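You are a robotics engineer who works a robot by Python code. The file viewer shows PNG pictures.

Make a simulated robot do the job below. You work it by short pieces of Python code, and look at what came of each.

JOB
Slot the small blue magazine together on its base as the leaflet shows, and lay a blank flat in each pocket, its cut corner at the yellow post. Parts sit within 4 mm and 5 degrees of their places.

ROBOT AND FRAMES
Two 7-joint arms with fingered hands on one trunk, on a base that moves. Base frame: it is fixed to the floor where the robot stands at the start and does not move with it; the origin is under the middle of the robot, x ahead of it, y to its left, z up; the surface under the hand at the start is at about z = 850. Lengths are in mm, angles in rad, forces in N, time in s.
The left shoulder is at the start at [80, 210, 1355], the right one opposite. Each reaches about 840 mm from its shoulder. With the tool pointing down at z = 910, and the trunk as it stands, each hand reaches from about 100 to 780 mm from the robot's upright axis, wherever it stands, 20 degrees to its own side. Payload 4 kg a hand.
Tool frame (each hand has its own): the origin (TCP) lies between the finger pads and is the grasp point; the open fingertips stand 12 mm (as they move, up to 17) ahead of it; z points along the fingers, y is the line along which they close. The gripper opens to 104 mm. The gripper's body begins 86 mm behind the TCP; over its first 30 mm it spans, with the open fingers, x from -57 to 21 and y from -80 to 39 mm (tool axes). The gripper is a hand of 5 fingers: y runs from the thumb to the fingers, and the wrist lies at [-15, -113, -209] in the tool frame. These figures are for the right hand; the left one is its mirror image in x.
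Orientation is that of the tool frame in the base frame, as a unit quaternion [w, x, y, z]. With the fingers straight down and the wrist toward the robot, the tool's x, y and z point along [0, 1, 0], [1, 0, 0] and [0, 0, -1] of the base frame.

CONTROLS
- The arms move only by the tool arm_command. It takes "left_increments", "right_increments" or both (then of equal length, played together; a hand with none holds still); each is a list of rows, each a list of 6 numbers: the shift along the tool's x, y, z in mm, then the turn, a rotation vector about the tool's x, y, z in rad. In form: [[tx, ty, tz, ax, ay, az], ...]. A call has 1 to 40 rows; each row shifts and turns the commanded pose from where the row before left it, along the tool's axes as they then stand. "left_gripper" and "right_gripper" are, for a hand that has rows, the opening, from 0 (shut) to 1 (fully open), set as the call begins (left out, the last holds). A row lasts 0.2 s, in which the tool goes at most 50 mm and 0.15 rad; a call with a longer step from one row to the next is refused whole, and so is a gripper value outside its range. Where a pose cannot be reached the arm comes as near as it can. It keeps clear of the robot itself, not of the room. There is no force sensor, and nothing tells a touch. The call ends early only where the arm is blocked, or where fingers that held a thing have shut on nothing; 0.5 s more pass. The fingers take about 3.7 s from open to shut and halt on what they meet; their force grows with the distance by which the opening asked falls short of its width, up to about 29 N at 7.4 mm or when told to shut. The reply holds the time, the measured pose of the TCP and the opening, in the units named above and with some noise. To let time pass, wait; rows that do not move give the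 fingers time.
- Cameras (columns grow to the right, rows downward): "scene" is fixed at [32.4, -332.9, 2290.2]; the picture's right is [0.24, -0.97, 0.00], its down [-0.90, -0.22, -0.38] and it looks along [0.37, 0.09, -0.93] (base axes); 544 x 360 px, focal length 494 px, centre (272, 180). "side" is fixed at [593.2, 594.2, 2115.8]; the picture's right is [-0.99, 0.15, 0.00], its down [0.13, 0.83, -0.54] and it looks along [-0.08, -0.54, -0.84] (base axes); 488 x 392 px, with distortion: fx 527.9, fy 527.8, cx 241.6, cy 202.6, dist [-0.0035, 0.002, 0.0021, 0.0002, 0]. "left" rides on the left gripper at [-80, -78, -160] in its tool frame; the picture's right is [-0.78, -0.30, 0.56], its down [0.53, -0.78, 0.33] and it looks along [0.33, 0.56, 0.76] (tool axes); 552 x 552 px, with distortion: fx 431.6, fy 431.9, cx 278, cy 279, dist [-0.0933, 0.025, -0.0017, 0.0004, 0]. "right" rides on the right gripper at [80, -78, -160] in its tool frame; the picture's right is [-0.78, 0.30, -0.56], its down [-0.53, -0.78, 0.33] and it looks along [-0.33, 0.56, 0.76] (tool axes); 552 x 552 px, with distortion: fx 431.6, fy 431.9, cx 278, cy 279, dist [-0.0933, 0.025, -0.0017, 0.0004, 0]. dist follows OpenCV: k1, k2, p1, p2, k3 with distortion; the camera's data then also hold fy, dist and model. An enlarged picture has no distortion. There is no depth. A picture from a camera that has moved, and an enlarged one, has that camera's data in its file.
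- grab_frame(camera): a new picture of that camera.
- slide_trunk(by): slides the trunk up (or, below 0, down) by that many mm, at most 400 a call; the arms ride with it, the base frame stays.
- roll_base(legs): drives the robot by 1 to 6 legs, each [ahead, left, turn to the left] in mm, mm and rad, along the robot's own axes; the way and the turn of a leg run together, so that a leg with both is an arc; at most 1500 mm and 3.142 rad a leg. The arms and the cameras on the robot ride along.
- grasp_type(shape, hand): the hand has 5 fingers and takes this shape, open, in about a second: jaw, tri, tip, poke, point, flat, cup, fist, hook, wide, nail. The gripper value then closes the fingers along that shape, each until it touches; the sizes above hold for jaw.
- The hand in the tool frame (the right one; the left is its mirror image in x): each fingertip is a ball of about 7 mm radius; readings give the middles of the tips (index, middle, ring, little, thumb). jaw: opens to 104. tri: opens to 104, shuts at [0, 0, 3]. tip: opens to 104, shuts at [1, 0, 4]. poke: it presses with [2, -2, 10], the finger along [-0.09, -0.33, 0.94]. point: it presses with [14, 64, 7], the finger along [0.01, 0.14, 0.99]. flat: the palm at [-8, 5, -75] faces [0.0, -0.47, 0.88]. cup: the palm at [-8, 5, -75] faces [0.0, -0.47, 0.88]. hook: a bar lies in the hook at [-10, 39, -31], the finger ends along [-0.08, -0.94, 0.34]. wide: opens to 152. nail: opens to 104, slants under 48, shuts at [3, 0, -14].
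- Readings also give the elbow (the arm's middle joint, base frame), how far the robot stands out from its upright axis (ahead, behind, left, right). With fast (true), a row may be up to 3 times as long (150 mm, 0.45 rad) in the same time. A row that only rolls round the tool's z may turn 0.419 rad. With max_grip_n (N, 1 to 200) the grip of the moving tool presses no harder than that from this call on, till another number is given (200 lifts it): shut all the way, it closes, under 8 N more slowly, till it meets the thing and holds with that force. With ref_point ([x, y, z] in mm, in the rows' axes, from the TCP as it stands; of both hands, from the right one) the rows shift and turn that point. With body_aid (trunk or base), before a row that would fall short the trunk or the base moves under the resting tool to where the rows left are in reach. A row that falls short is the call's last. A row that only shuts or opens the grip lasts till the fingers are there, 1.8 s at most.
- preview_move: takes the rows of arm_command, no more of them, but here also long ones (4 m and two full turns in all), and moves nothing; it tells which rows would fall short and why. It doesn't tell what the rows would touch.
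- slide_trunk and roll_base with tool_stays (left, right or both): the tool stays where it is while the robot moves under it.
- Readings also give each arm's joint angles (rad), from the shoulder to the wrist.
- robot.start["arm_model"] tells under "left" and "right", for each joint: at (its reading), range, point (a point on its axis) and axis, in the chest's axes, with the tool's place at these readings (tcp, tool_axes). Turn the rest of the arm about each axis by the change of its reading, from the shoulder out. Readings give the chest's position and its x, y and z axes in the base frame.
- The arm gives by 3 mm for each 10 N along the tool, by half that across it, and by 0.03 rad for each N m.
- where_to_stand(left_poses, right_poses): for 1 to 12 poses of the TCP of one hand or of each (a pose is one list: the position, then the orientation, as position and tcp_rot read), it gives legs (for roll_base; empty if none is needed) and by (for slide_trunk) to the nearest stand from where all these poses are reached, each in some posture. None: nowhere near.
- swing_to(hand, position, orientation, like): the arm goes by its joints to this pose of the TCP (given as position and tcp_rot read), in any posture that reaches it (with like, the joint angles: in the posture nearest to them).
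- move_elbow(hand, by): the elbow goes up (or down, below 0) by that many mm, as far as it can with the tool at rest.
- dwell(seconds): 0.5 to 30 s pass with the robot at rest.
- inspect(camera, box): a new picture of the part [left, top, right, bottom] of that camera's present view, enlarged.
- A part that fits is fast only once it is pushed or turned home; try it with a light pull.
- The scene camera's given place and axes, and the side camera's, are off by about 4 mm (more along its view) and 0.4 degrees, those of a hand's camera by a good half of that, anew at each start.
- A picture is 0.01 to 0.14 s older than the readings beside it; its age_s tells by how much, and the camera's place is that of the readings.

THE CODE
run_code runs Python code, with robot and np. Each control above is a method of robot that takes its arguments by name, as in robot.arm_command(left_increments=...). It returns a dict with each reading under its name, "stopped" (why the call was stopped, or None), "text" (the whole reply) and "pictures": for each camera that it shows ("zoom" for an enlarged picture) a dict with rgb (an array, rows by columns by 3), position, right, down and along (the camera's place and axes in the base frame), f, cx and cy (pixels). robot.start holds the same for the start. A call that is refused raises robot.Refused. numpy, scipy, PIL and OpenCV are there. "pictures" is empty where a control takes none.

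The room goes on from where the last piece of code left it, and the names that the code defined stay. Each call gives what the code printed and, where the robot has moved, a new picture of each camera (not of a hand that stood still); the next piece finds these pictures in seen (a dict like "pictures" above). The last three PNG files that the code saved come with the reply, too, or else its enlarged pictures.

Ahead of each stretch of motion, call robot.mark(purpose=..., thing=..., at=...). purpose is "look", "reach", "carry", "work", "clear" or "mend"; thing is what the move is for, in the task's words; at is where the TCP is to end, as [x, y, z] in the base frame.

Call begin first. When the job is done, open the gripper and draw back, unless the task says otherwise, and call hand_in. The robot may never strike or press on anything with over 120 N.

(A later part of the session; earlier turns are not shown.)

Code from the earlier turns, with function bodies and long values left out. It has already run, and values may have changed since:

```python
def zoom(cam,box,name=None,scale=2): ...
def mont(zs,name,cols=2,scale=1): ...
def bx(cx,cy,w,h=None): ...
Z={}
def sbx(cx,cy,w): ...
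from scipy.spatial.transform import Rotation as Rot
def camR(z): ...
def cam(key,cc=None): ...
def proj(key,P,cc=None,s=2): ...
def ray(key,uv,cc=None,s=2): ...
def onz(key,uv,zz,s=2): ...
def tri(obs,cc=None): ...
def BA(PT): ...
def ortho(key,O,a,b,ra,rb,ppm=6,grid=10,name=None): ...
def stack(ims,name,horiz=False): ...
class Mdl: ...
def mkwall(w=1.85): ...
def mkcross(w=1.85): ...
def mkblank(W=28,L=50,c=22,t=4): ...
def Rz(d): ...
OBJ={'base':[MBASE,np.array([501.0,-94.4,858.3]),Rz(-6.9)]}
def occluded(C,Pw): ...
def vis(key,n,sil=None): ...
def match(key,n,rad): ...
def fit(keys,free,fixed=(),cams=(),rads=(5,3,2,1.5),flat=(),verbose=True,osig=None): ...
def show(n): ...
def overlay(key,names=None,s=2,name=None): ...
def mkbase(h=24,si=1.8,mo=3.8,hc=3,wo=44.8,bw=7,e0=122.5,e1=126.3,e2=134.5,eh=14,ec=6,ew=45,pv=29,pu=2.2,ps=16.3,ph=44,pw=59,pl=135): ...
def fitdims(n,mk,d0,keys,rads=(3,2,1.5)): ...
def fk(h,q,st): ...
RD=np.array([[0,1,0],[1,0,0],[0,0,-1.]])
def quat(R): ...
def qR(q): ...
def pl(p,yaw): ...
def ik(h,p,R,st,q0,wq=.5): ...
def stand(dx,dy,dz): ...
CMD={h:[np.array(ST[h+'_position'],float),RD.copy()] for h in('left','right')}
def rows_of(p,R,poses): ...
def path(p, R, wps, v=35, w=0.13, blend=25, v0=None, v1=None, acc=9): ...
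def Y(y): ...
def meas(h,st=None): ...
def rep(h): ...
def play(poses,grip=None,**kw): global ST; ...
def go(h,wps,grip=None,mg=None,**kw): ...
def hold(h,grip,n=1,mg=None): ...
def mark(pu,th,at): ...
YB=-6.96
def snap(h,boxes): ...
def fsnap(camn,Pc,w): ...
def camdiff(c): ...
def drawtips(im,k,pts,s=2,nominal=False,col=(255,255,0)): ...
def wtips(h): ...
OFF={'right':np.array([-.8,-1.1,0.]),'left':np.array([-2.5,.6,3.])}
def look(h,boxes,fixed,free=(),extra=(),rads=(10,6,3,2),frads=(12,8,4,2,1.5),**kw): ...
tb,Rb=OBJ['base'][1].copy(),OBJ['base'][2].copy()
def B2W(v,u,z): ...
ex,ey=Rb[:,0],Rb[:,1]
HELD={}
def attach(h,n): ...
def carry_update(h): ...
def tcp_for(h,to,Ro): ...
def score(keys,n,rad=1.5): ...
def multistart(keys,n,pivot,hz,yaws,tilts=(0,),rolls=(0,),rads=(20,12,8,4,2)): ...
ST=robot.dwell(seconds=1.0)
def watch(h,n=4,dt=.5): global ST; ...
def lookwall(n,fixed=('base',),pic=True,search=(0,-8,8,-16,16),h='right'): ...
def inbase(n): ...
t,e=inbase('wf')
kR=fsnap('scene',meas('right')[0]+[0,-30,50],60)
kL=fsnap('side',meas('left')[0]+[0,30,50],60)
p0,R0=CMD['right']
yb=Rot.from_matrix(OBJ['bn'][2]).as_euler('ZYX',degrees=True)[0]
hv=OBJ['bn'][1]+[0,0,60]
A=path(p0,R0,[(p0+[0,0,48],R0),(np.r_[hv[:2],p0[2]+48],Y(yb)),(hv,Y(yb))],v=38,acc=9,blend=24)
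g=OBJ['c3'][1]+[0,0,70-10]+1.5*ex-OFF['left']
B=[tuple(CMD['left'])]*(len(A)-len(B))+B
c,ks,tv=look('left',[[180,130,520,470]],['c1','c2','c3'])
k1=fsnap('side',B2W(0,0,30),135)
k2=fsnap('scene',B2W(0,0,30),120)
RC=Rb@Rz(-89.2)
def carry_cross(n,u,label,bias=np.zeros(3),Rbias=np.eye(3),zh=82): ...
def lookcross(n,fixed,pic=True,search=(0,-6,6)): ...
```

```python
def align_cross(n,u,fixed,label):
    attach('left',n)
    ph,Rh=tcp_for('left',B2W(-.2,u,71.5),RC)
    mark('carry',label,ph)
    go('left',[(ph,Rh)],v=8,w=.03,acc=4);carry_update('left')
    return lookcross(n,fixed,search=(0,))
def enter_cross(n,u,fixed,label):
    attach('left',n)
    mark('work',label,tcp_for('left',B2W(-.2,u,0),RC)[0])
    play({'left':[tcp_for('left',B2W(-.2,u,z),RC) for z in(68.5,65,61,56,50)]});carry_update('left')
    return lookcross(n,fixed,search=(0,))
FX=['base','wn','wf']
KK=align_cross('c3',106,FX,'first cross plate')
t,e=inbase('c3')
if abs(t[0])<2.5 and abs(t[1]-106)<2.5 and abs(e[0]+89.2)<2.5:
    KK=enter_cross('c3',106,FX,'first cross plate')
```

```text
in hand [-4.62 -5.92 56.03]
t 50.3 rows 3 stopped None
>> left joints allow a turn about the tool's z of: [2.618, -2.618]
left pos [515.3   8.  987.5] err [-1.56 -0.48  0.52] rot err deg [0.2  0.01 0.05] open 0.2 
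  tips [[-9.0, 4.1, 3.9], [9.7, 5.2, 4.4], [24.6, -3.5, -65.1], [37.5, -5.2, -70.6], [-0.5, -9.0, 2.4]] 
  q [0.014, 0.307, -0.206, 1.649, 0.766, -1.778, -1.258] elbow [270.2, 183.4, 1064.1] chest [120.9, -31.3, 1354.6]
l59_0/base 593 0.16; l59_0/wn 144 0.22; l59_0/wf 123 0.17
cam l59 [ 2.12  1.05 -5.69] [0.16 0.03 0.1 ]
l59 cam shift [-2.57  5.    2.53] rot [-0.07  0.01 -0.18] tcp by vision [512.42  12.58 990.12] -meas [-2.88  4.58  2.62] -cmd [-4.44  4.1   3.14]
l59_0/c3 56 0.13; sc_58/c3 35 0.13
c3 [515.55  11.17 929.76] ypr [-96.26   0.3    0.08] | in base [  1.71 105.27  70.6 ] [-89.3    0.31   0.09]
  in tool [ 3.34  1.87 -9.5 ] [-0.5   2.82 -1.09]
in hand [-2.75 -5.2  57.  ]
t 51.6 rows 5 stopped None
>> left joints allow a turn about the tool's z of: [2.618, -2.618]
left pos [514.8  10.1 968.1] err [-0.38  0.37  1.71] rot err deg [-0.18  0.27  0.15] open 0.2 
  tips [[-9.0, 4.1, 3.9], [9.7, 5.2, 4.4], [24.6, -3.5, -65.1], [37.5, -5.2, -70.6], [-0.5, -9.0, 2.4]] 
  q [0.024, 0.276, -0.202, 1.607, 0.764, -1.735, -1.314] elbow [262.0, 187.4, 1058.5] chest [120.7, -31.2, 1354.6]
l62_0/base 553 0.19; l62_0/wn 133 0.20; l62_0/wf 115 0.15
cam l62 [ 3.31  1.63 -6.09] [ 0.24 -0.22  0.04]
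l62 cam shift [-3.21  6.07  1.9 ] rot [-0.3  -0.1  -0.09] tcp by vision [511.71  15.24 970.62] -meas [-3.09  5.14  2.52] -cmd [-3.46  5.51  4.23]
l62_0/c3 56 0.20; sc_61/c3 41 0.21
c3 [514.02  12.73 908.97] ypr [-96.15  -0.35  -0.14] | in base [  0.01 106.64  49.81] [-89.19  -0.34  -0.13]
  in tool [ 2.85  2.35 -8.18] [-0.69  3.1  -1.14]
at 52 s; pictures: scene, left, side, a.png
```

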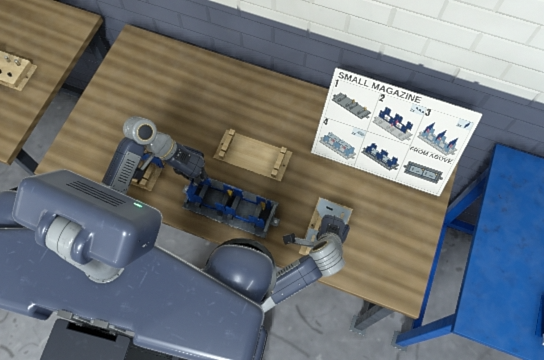

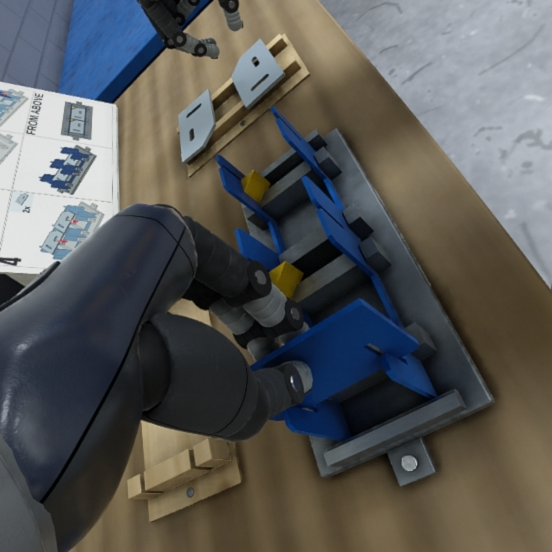

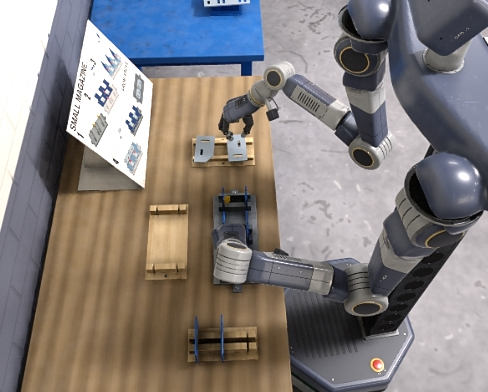

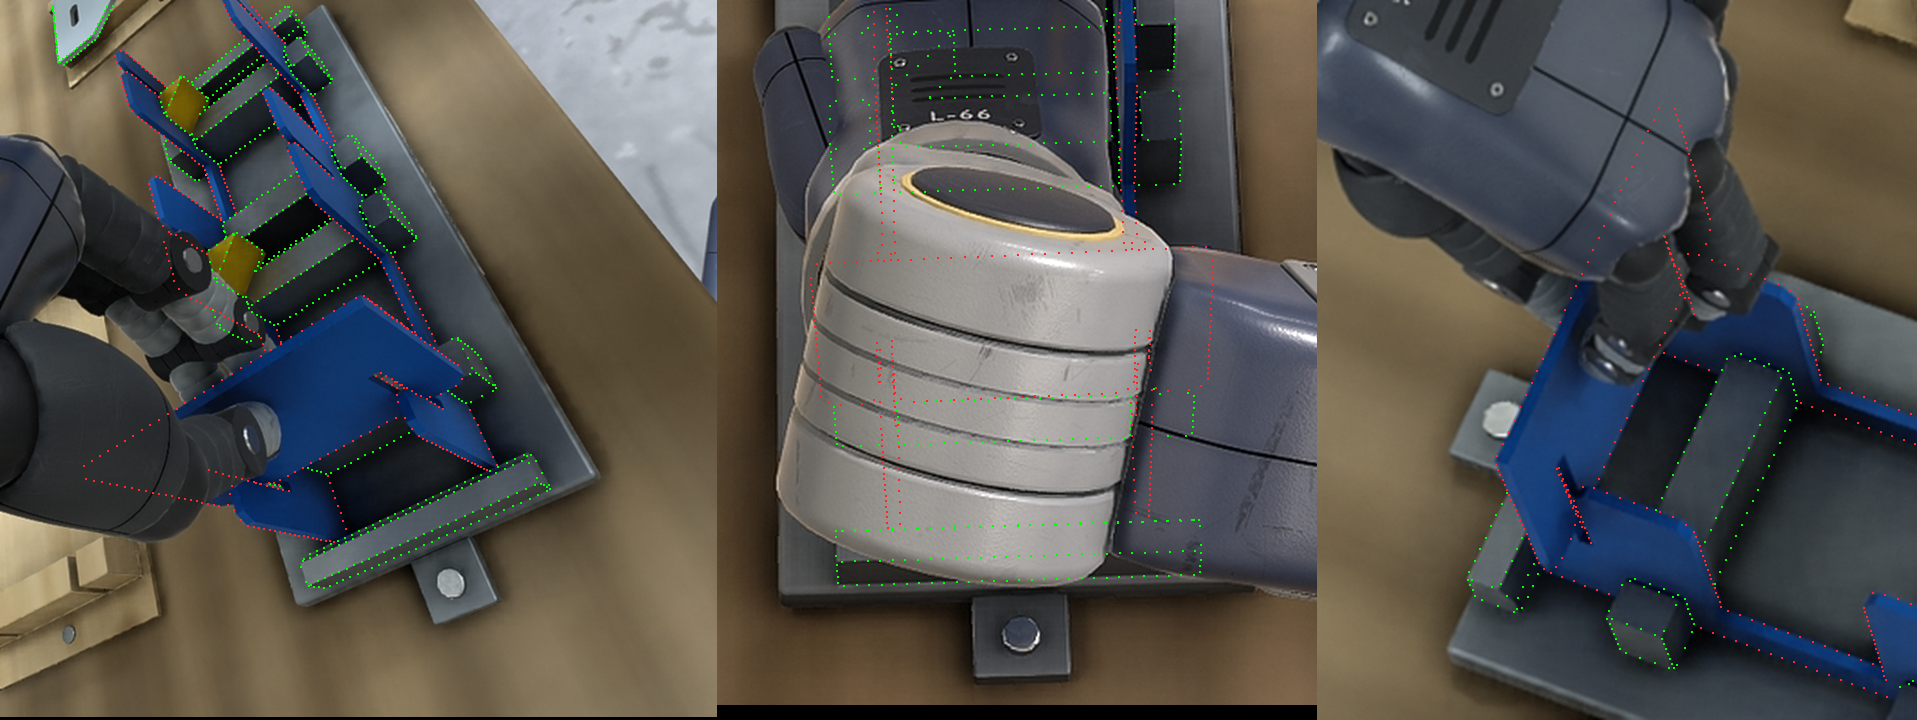

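```python
def seat_cross(n,u,fixed,label):
    attach('left',n)
    tg=tcp_for('left',B2W(-.2,u,-1.2),RC);mark('work',label,tg[0])
    go('left',[tg],v=7,v0=5,v1=3,acc=2);carry_update('left')
    return lookcross(n,fixed,search=(0,))
KK=seat_cross('c3',106,FX,'first cross plate')
```

```text
in hand [-2.53 -5.84 57.16]
t 53.9 rows 9 stopped None
>> left joints allow a turn about the tool's z of: [2.443, -2.967]
left pos [513.7   7.7 917.9] err [-1.02 -1.09  2.54] rot err deg [ 0.15 -0.17  0.07] open 0.1 
  tips [[-9.0, 4.1, 3.9], [8.7, 3.7, 3.5], [24.6, -3.5, -65.1], [37.5, -5.2, -70.6], [-0.5, -9.0, 2.4]] 
  q [0.023, 0.225, -0.211, 1.497, 0.731, -1.606, -1.419] elbow [245.5, 183.7, 1056.8] chest [120.3, -30.9, 1355.4]
l65_0/base 419 0.23; l65_0/wn 107 0.29; l65_0/wf 82 0.20
cam l65 [ 2.86  1.28 -5.55] [ 0.25 -0.42  0.11]
l65 cam shift [-2.94  5.32  1.91] rot [-0.41 -0.28 -0.08] tcp by vision [511.39  11.82 920.85] -meas [-2.31  4.12  2.95] -cmd [-3.33  3.04  5.48]
l65_0/c3 33 0.06; sc_64/c3 17 0.04
c3 [513.76  11.69 859.41] ypr [-95.98  -0.05   0.13] | in base [ -0.12 105.58   0.25] [-89.02  -0.04   0.13]
  in tool [ 2.47  0.27 -8.49] [-0.44  2.77 -1.59]
at 54 s; pictures: scene, left, side, a.png
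```

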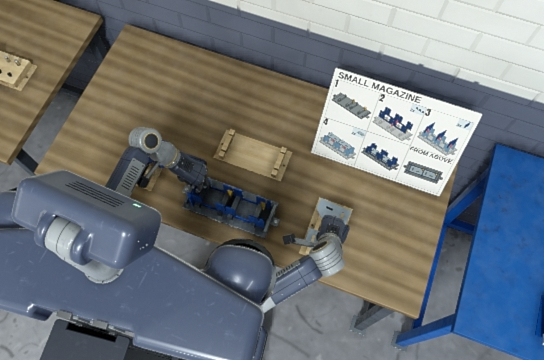

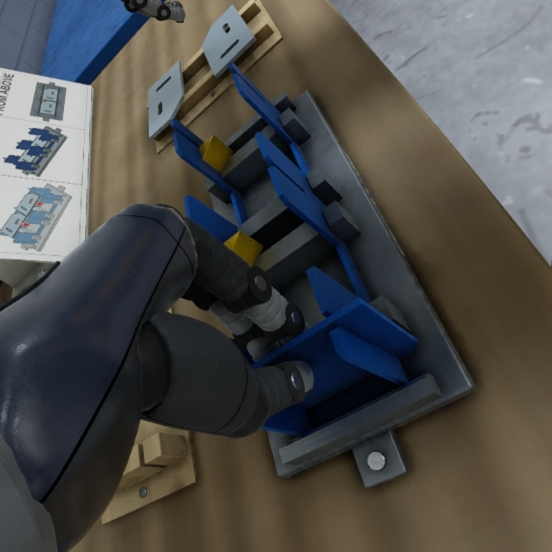

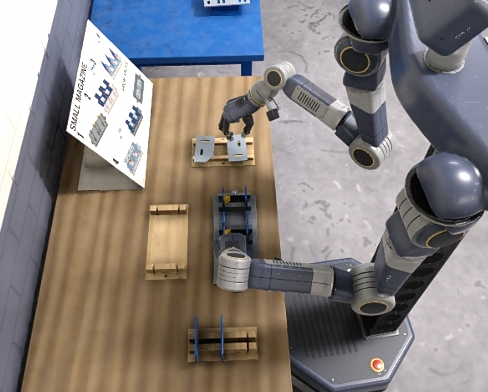

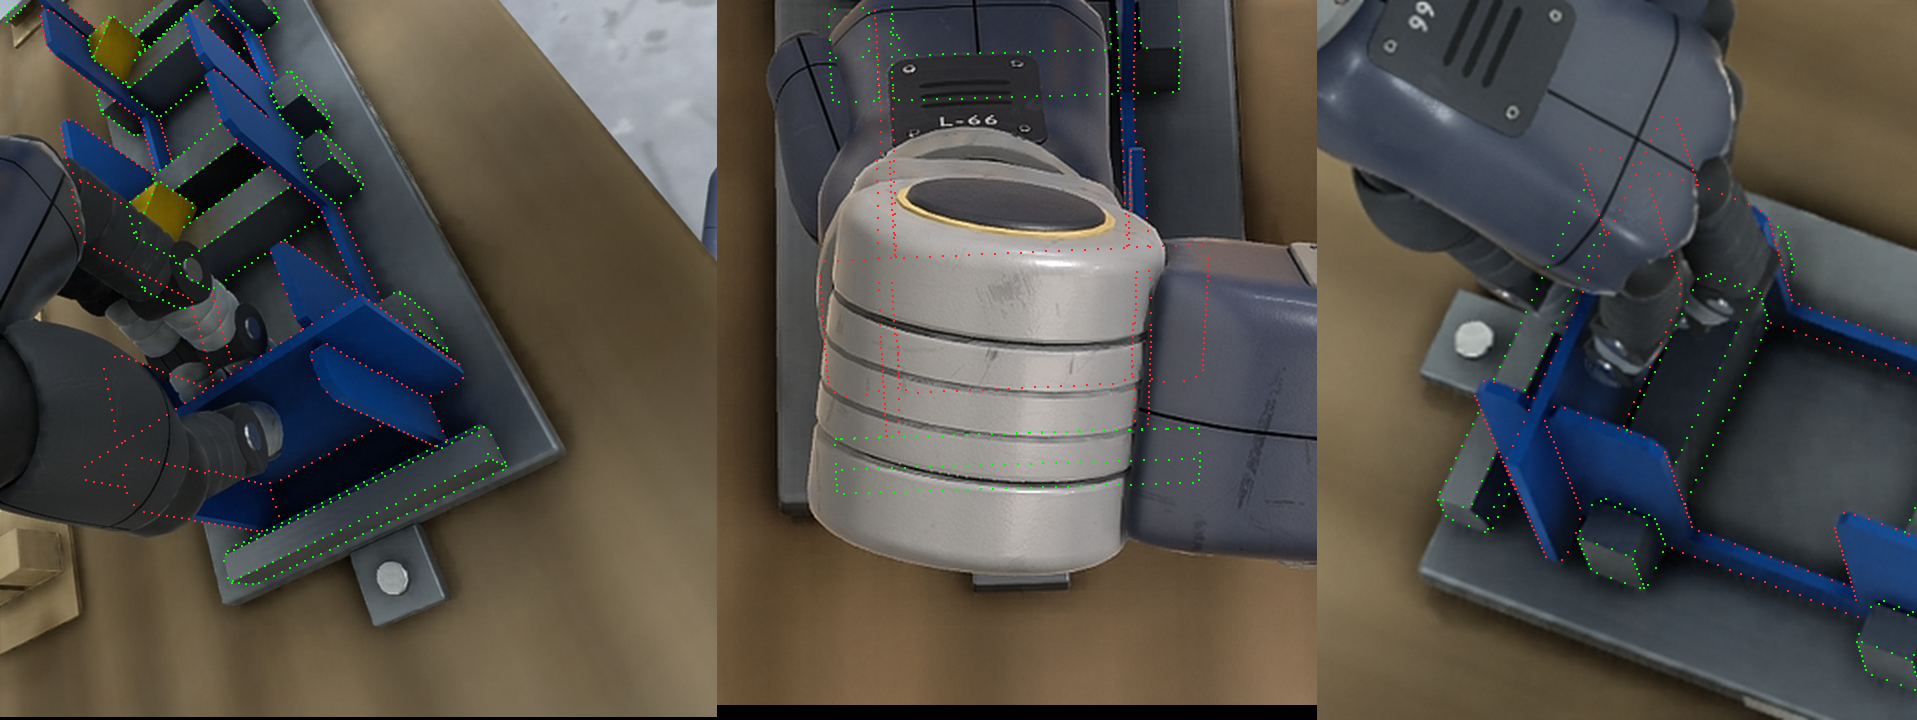

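```python
HL=HELD['left']
def next_cross(n,prev,label):
    p0,R0=CMD['left']
    mark('clear',prev,p0+[0,0,40])
    hold('left',.2)
    g=OBJ[n][1]+[0,0,70-10]+1.5*ex+1.0*ey-OFF['left']
    mark('reach',label,g)
    go('left',[(p0+[0,0,50],R0),(g+[0,0,54],Y(YB+.2)),(g,Y(YB+.2))],v=36,w=.145,acc=9,blend=25)
    c,ks,tv=look('left',[[180,130,520,470]],[m for m in('c1','c2') if abs(inbase(m)[0][1]-290)<9])
    print('tcp rel plate',(tv[0]-OBJ[n][1])@Rb);return (tv[0]-OBJ[n][1])@Rb
d=next_cross('c2','first cross plate','second cross plate')
k1=fsnap('side',B2W(0,0,30),135);k2=fsnap('scene',B2W(0,0,30),120)
fit([k1,k2],['c3'],rads=(4,2,1.5))
stack([overlay(k1,s=1.8),overlay(k2,s=1.8)],'a.png',True)
```

```text
t 55.4 rows 1 stopped None
>> left joints allow a turn about the tool's z of: [2.443, -2.967]
left pos [514.    7.6 914.2] err [-0.72 -1.19 -1.16] rot err deg [0.28 0.05 0.07] open 20.1 
  tips [[-8.4, 17.9, 4.3], [8.7, 17.1, 4.8], [25.3, -7.5, -57.4], [36.5, -8.1, -63.0], [0.3, -18.1, 3.5]] 
  q [0.023, 0.222, -0.213, 1.494, 0.731, -1.604, -1.424] elbow [243.8, 186.0, 1058.1] chest [121.1, -30.8, 1355.5]
t 59.2 rows 17 stopped None
>> left joints allow a turn about the tool's z of: [3.316, -3.491]
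left pos [577.7 189.4 911.2] err [-2.32 -0.87 -0.4 ] rot err deg [-0.24  0.1   0.11] open 20.1 
  tips [[-8.4, 17.9, 4.3], [8.7, 17.1, 4.8], [24.1, -7.4, -55.4], [36.7, -8.4, -62.1], [0.3, -18.1, 3.5]] 
  q [0.159, -0.009, -0.012, 1.735, 0.182, -1.105, -0.293] elbow [177.4, 175.5, 1053.2] chest [120.9, -30.4, 1355.5]
l66_0/c1 71 0.10; l66_0/c2 61 0.09
cam l66 [-1.17  1.58 -3.38] [ 0.19 -0.16  0.03]
l66 cam shift [-2.66  0.95  2.7 ] rot [ 0.06 -0.23 -0.08] tcp by vision [575.79 190.4  914.32] -meas [-1.91  1.    3.12] -cmd [-4.23  0.13  2.72]
tcp rel plate [-0.16  0.31 59.72]
si_67/c3 57 0.08; sc_68/c3 45 0.13
c3 [514.02  12.06 860.08] ypr [-96.05   0.08  -0.09] | in base [  0.09 105.99   0.92] [-89.09   0.09  -0.08]
at 59 s; pictures: scene, left, side, a.png
```

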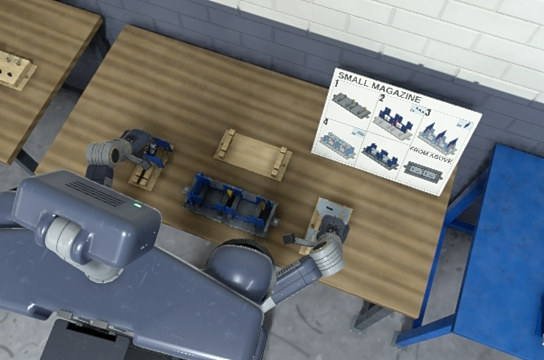

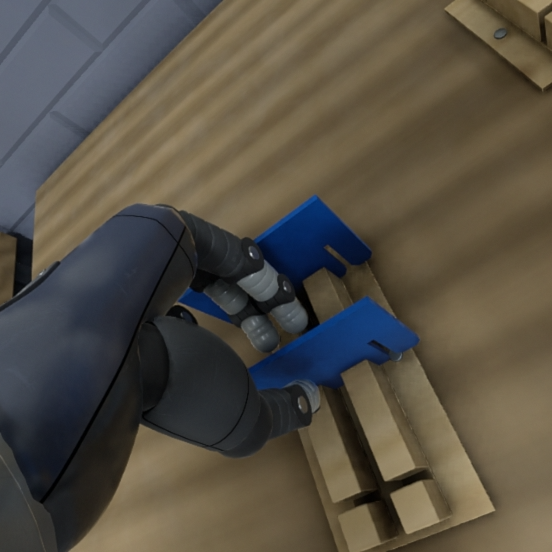

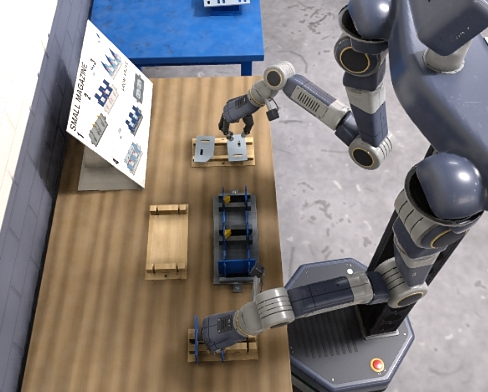

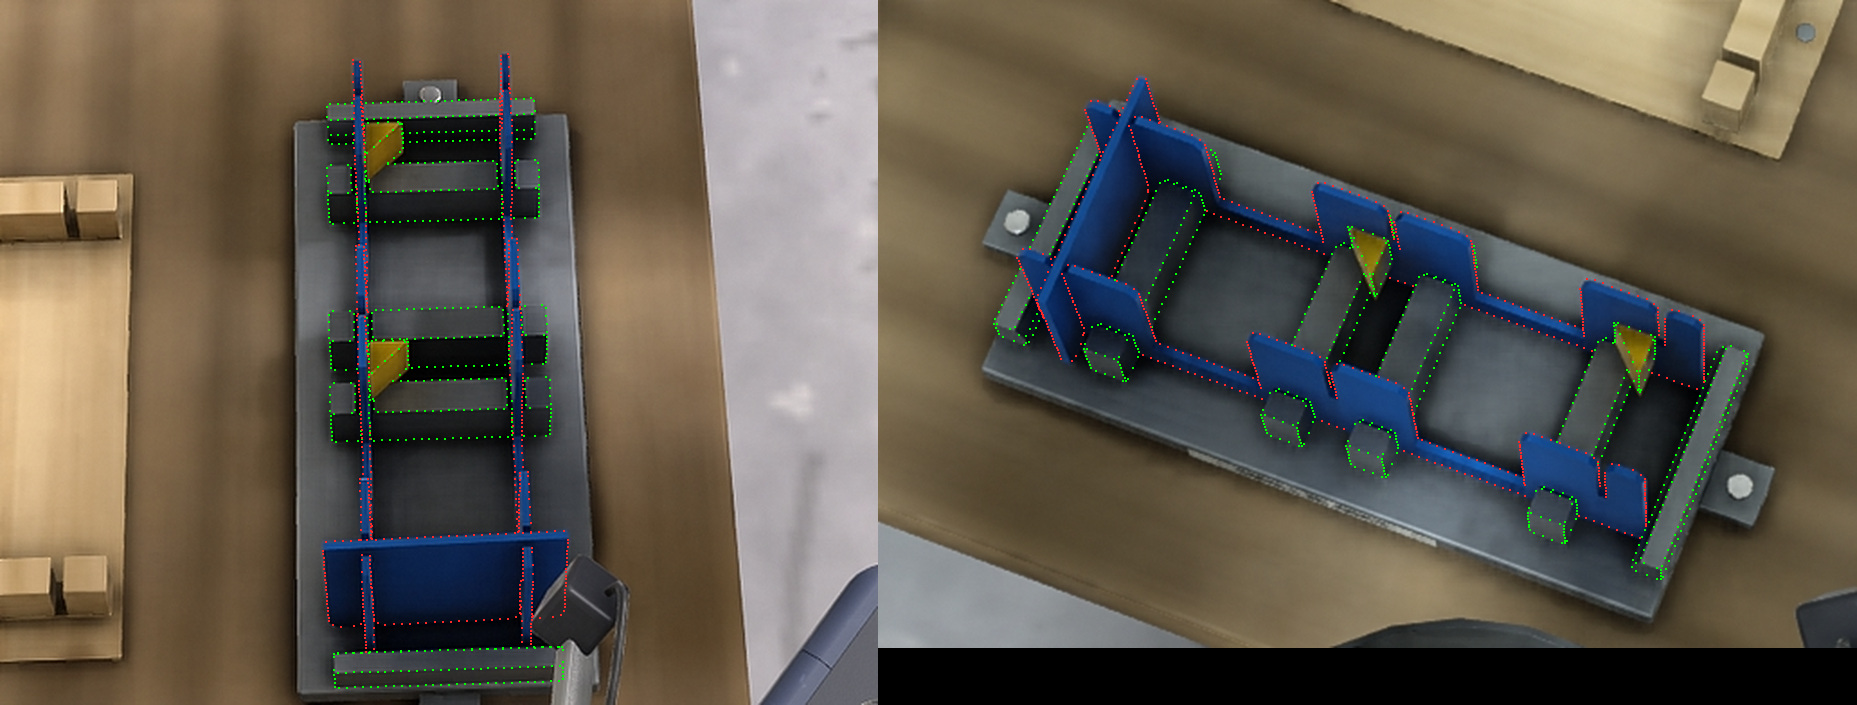

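```python
OBJ['c3'][1]=B2W(0,106,0);OBJ['c3'][2]=RC.copy()
carry_cross('c2',0,'second cross plate',bias=np.array([-3.,-1.5,1.]),Rbias=Rot.from_euler('Y',2.5,degrees=True).as_matrix(),zh=80)
FX=['base','wn','wf','c3']
KK=lookcross('c2',FX)
```

```text
t 60.9 rows 1 stopped None
>> left joints allow a turn about the tool's z of: [3.316, -3.491]
left pos [577.8 189.4 911.1] err [-2.22 -0.87 -0.5 ] rot err deg [-0.25 -0.07  0.11] open 0.1 
  tips [[-8.7, 7.7, 3.9], [7.4, 7.1, 4.1], [24.8, -7.3, -61.1], [35.9, -8.5, -67.3], [0.1, -7.4, 2.5]] 
  q [0.159, -0.009, -0.012, 1.735, 0.182, -1.103, -0.293] elbow [177.4, 175.5, 1053.2] chest [120.9, -30.4, 1355.5]
in hand [-0.69 -4.06 57.  ]
t 65.7 rows 21 stopped None
>> left joints allow a turn about the tool's z of: [2.618, -2.443]
left pos [503.8 -96.1 997. ] err [-0.45  0.27 -0.37] rot err deg [0.1  0.23 0.22] open 0.1 
  tips [[-8.7, 7.7, 3.9], [7.4, 7.1, 4.1], [25.2, -5.3, -65.4], [37.2, -6.6, -69.9], [0.1, -7.4, 2.5]] 
  q [-0.188, 0.403, -0.333, 1.571, 0.75, -1.602, -0.991] elbow [296.9, 168.0, 1072.2] chest [121.4, -31.1, 1355.5]
l71_0/base 383 0.18; l71_0/wn 147 0.18; l71_0/wf 75 0.12
cam l71 [ 2.87  1.7  -7.02] [ 0.33 -0.25  0.07]
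l71 cam shift [-3.03  6.53  2.94] rot [-0.38 -0.1  -0.15] tcp by vision [ 500.8   -90.8  1000.67] -meas [-3.    5.3   3.67] -cmd [-3.44  5.57  3.3 ]
l71_0/c2 66 0.11; sc_70/c2 33 0.13
c2 [499.81 -94.55 939.8 ] ypr [-94.69   0.73   0.34] | in base [-1.1  -1.58 80.62] [-87.73   0.75   0.35]
  in tool [-1.01  5.2  -8.87] [1.21 3.64 0.48]
at 66 s; pictures: scene, left, side, a.png
```

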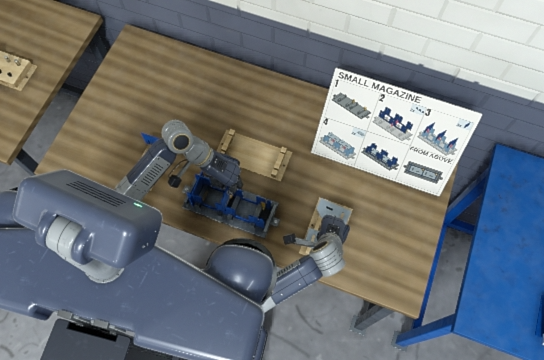

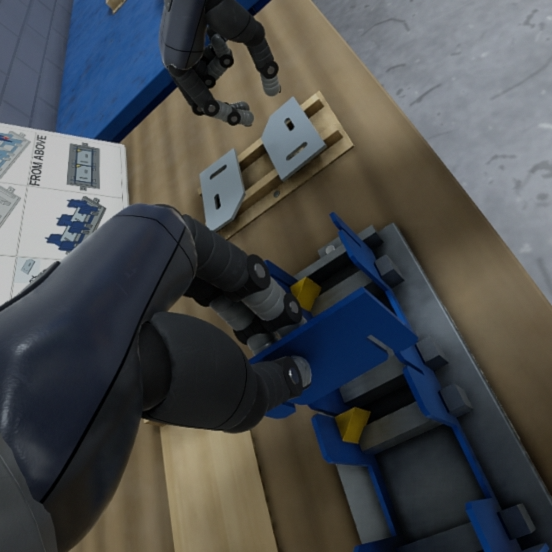

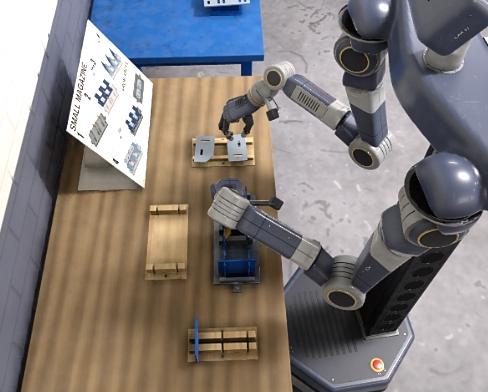

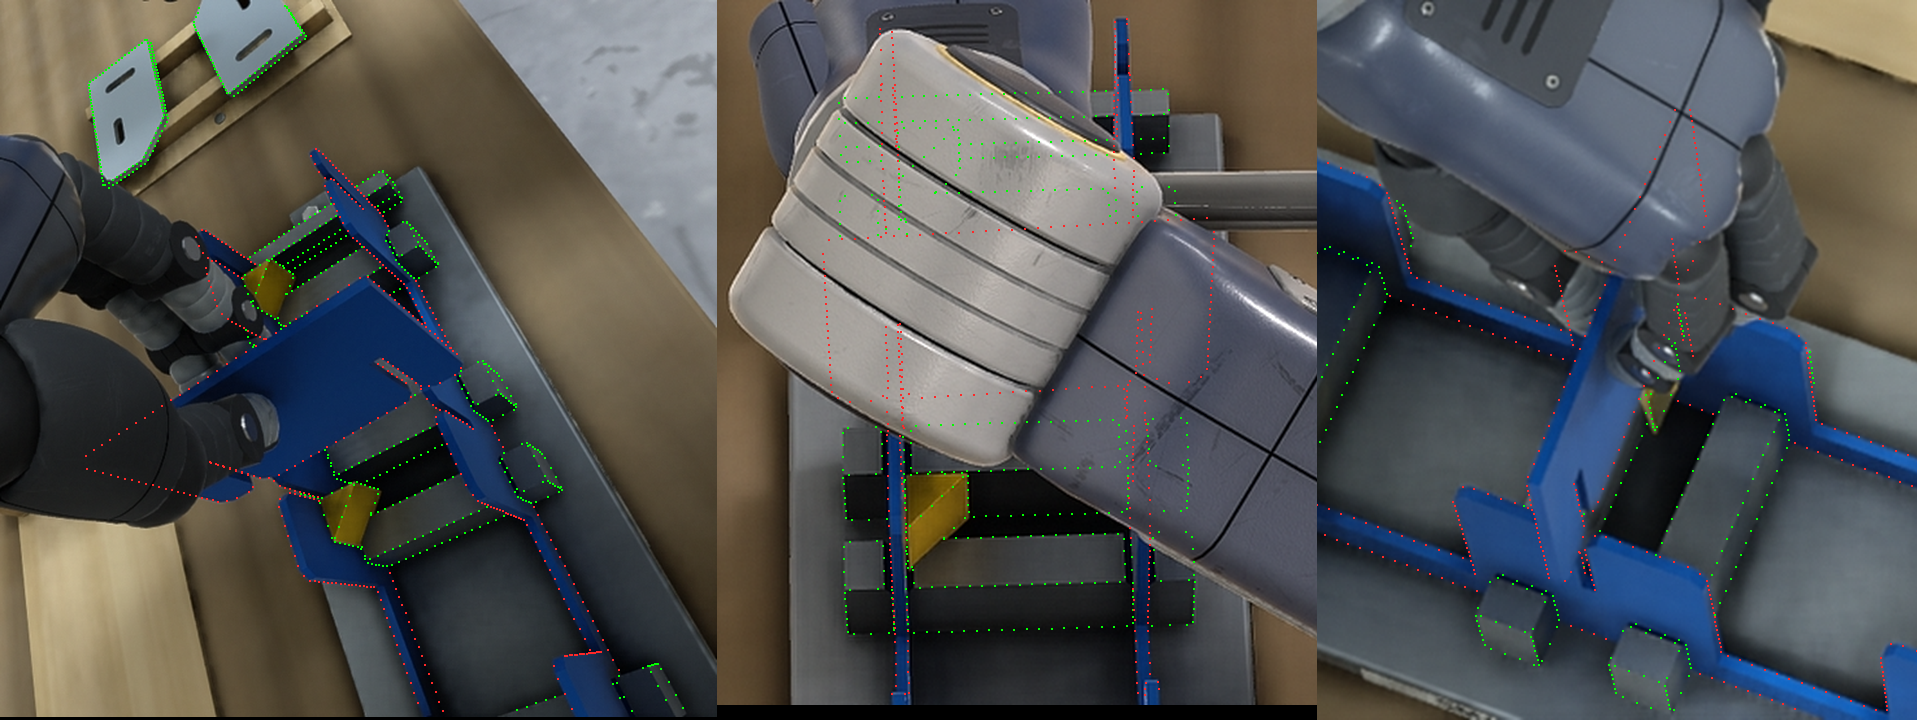

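```python
cL=KK[0].split('_')[0];Z[cL+'_h']=zoom('left',[150,0,300,150]);kH1=cL+'_h';mH=meas('right')
def enter_cross(n,u,fixed,label,zs=(76,72,68.5,65,61,56,50)):
    attach('left',n)
    mark('work',label,tcp_for('left',B2W(-.2,u,0),RC)[0])
    play({'left':[tcp_for('left',B2W(-.2,u,z),RC) for z in zs]});carry_update('left')
    return lookcross(n,fixed,search=(0,))
KK=enter_cross('c2',0,FX,'second cross plate')
t,e=inbase('c2')
if abs(t[0])<2.5 and abs(t[1])<1.3 and t[2]<54 and abs(e[2])<2.5:
    KK=seat_cross('c2',0,FX,'second cross plate')
```

```text
in hand [-4.62 -3.97 57.45]
t 67.5 rows 7 stopped None
>> left joints allow a turn about the tool's z of: [2.443, -2.618]
left pos [503.8 -95.9 969.2] err [-1.91 -1.58  2.46] rot err deg [ 0.02  0.16 -0.04] open 0.1 
  tips [[-8.7, 7.7, 3.9], [9.9, 6.6, 4.2], [25.0, -3.6, -65.0], [37.2, -6.6, -69.9], [-1.2, -7.2, 2.9]] 
  q [-0.175, 0.375, -0.332, 1.497, 0.77, -1.55, -1.093] elbow [289.2, 169.6, 1067.3] chest [121.4, -31.0, 1355.5]
l74_0/base 357 0.18; l74_0/wn 139 0.16; l74_0/wf 45 0.13
cam l74 [ 3.44  2.   -6.39] [ 0.25 -0.19  0.11]
l74 cam shift [-2.9   6.67  1.95] rot [-0.27 -0.12 -0.15] tcp by vision [500.97 -90.14 971.75] -meas [-2.83  5.76  2.55] -cmd [-4.74  4.18  5.01]
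l74_0/c2 56 0.11; sc_73/c2 19 0.08
c2 [501.56 -93.19 911.13] ypr [-95.45  -0.     0.1 ] | in base [ 0.47 -0.01 51.95] [-88.49   0.01   0.11]
  in tool [ 0.81  3.53 -9.18] [2.18 3.6  0.56]
in hand [-3.97 -3.85 55.5 ]
t 69.5 rows 9 stopped None
>> left joints allow a turn about the tool's z of: [2.269, -4.189]
left pos [503.7 -95.4 916. ] err [-1.43 -1.1   2.42] rot err deg [ 0.01 -0.07  0.33] open 0.2 
  tips [[-8.7, 7.7, 3.9], [9.0, 5.5, 2.7], [25.0, -3.6, -65.0], [37.2, -6.6, -69.9], [-1.2, -7.2, 2.9]] 
  q [-0.175, 0.332, -0.337, 1.368, 0.768, -1.428, -1.213] elbow [276.2, 173.1, 1067.0] chest [120.9, -30.7, 1355.7]
l77_0/base 294 0.19; l77_0/wn 147 0.21; l77_0/wf 53 0.18
cam l77 [ 2.54  2.07 -6.73] [ 0.25 -0.2  -0.01]
l77 cam shift [-2.21  6.63  2.68] rot [-0.31 -0.04 -0.06] tcp by vision [501.5  -89.67 919.24] -meas [-2.2   5.73  3.24] -cmd [-3.64  4.63  5.66]
l77_0/c2 34 0.07; sc_76/c2 27 0.08
c2 [500.92 -93.76 859.22] ypr [-96.32  -0.13  -0.1 ] | in base [-0.09 -0.64  0.04] [-89.36  -0.12  -0.1 ]
  in tool [ 0.06  4.59 -9.7 ] [1.56 3.51 0.26]
at 70 s; pictures: scene, left, side, a.png
```

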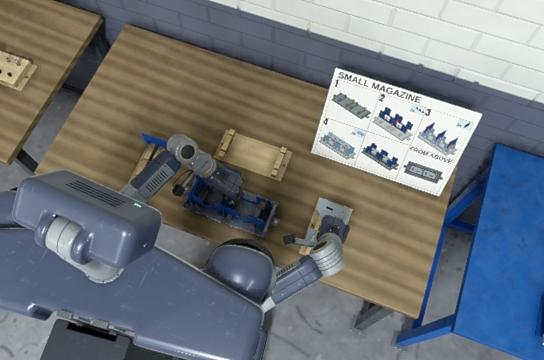

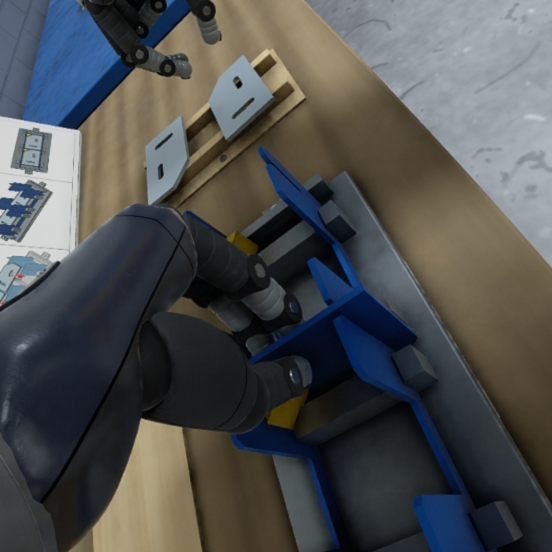

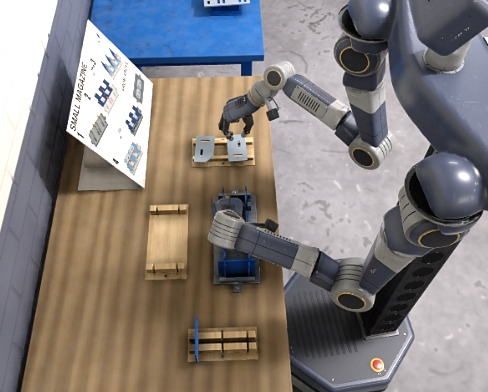

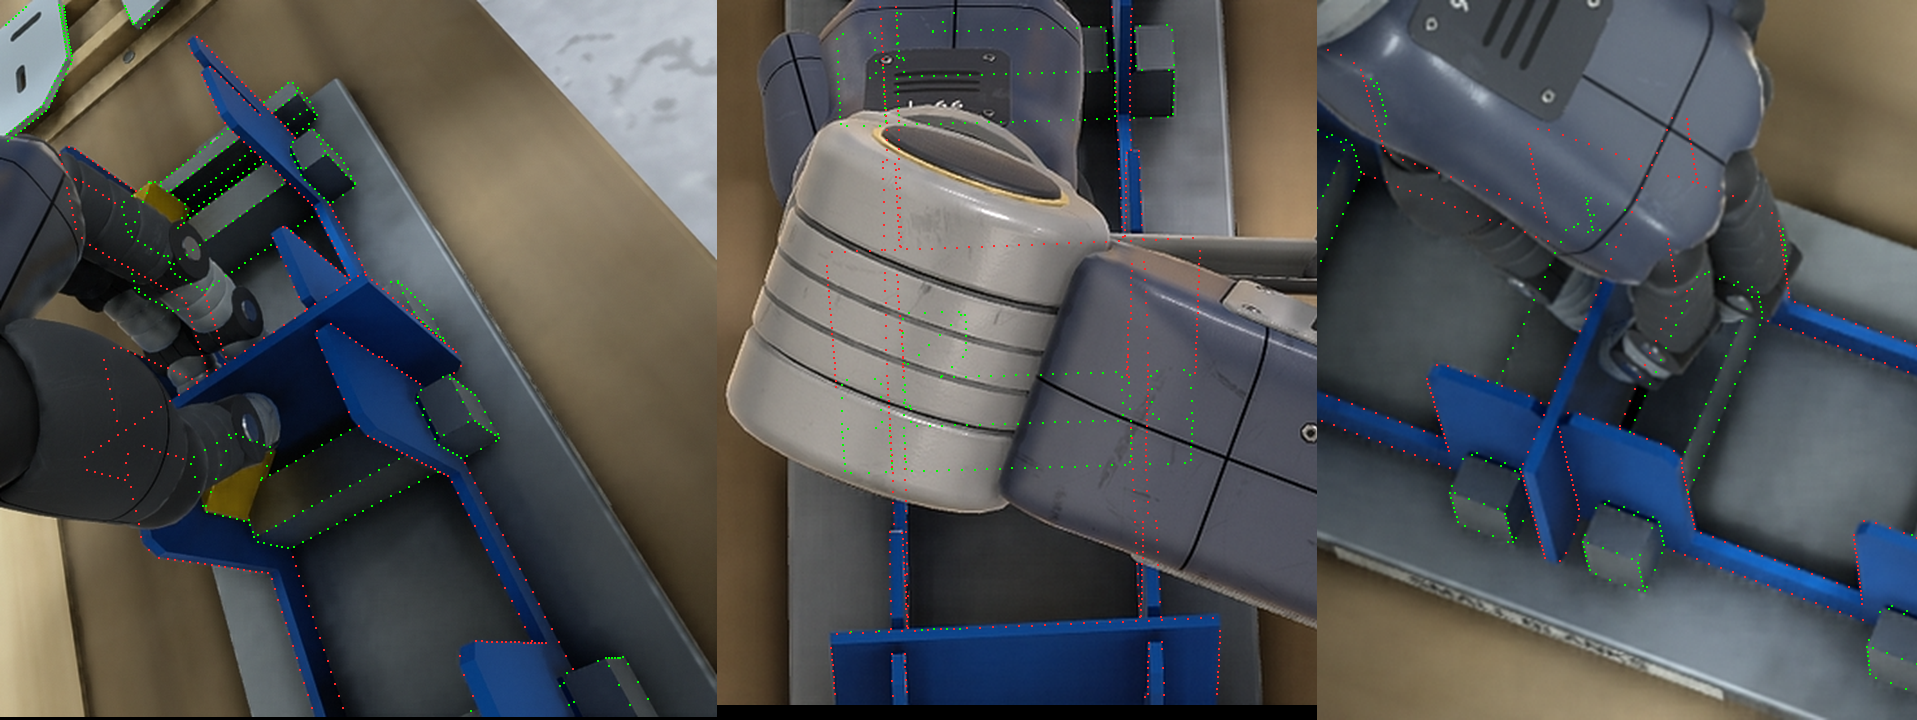

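```python
OBJ['c2'][1]=B2W(0,0,0);OBJ['c2'][2]=RC.copy()
d=next_cross('c1','second cross plate','third cross plate')
assert abs(d[0])<3 and abs(d[1])<4 and 56<d[2]<64
carry_cross('c1',-106,'third cross plate',bias=np.array([-3.3,-.5,0.5]),Rbias=Rot.from_euler('Y',3,degrees=True).as_matrix(),zh=80)
FX=['base','wn','wf','c3','c2','bf','bn']
KK=lookcross('c1',FX)
cL=KK[0].split('_')[0];Z[cL+'_h']=zoom('left',[140,0,360,220],'b.png');kH2=cL+'_h'
```

```text
t 71.0 rows 1 stopped None
>> left joints allow a turn about the tool's z of: [2.269, -4.189]
left pos [504.5 -94.  912.7] err [-0.63  0.3  -0.88] rot err deg [0.13 0.04 0.33] open 21.0 
  tips [[-8.8, 17.4, 3.8], [9.3, 17.9, 3.3], [25.5, -7.3, -55.3], [36.8, -6.5, -62.4], [-0.1, -18.4, 2.6]] 
  q [-0.175, 0.33, -0.337, 1.363, 0.768, -1.424, -1.216] elbow [277.7, 175.8, 1062.8] chest [121.2, -31.0, 1355.5]
t 74.8 rows 17 stopped None
>> left joints allow a turn about the tool's z of: [2.793, -2.967]
left pos [637.4 183.8 912.1] err [-2.15  0.84  0.46] rot err deg [0.33 0.14 0.11] open 21.0 
  tips [[-8.8, 17.4, 3.8], [9.3, 17.9, 3.3], [25.0, -7.4, -54.6], [35.4, -7.5, -62.1], [-0.1, -18.4, 2.6]] 
  q [0.113, 0.185, -0.021, 1.539, 0.143, -1.093, -0.236] elbow [233.3, 184.9, 1058.1] chest [121.3, -30.4, 1355.5]
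l78_0/c1 65 0.07
cam l78 [-1.6   1.79 -2.84] [0.03 0.02 0.18]
l78 cam shift [-2.33  1.53  2.46] rot [ 0.08  0.04 -0.16] tcp by vision [635.16 185.32 914.61] -meas [-2.24  1.52  2.51] -cmd [-4.39  2.35  2.97]
tcp rel plate [-0.59  2.5  59.97]
t 76.1 rows 1 stopped None
>> left joints allow a turn about the tool's z of: [2.793, -2.967]
left pos [638.7 183.7 913. ] err [-0.85  0.74  1.36] rot err deg [ 0.32 -0.02  0.11] open 0.2 
  tips [[-9.5, 5.6, 3.8], [9.3, 5.5, 3.8], [25.0, -7.4, -54.6], [35.4, -7.5, -62.1], [0.1, -9.1, 2.9]] 
  q [0.113, 0.185, -0.023, 1.541, 0.141, -1.094, -0.236] elbow [233.1, 185.9, 1056.5] chest [121.2, -30.5, 1355.5]
in hand [-0.69 -4.06 57.  ]
t 81.4 rows 24 stopped None
>> left joints allow a turn about the tool's z of: [2.094, -3.665]
left pos [ 490.8 -199.4  997. ] err [-1.    0.75  0.13] rot err deg [ 0.24  0.13 -0.04] open 0.2 
  tips [[-9.2, 6.1, 5.3], [8.1, 6.6, 3.5], [24.9, -4.3, -65.9], [36.9, -6.1, -70.2], [0.2, -6.7, 3.0]] 
  q [-0.405, 0.548, -0.412, 1.382, 0.731, -1.4, -0.805] elbow [328.5, 131.3, 1089.8] chest [120.2, -30.8, 1356.3]
l81_0/base 189 0.16; l81_0/wn 85 0.29; l81_0/wf 69 0.15; l81_0/bf 77 0.15; l81_0/bn 144 0.14
cam l81 [ 2.75  1.09 -6.43] [ 0.1  -0.1   0.05]
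l81 cam shift [-3.12  5.74  2.72] rot [-0.12 -0.06 -0.05] tcp by vision [ 487.77 -194.05  999.99] -meas [-3.03  5.35  2.99] -cmd [-4.04  6.1   3.13]
l81_0/c1 79 0.12; si_79/c1 21 0.14; sc_80/c1 20 0.11
c1 [ 489.38 -198.06  938.42] ypr [-98.84   0.25   2.46] | in base [   1.09 -105.59   79.22] [-91.88   0.26   2.47]
  in tool [-0.99  4.4  -8.14] [-2.82  3.23  2.32]
at 81 s; pictures: scene, left, side, a.png, b.png
```

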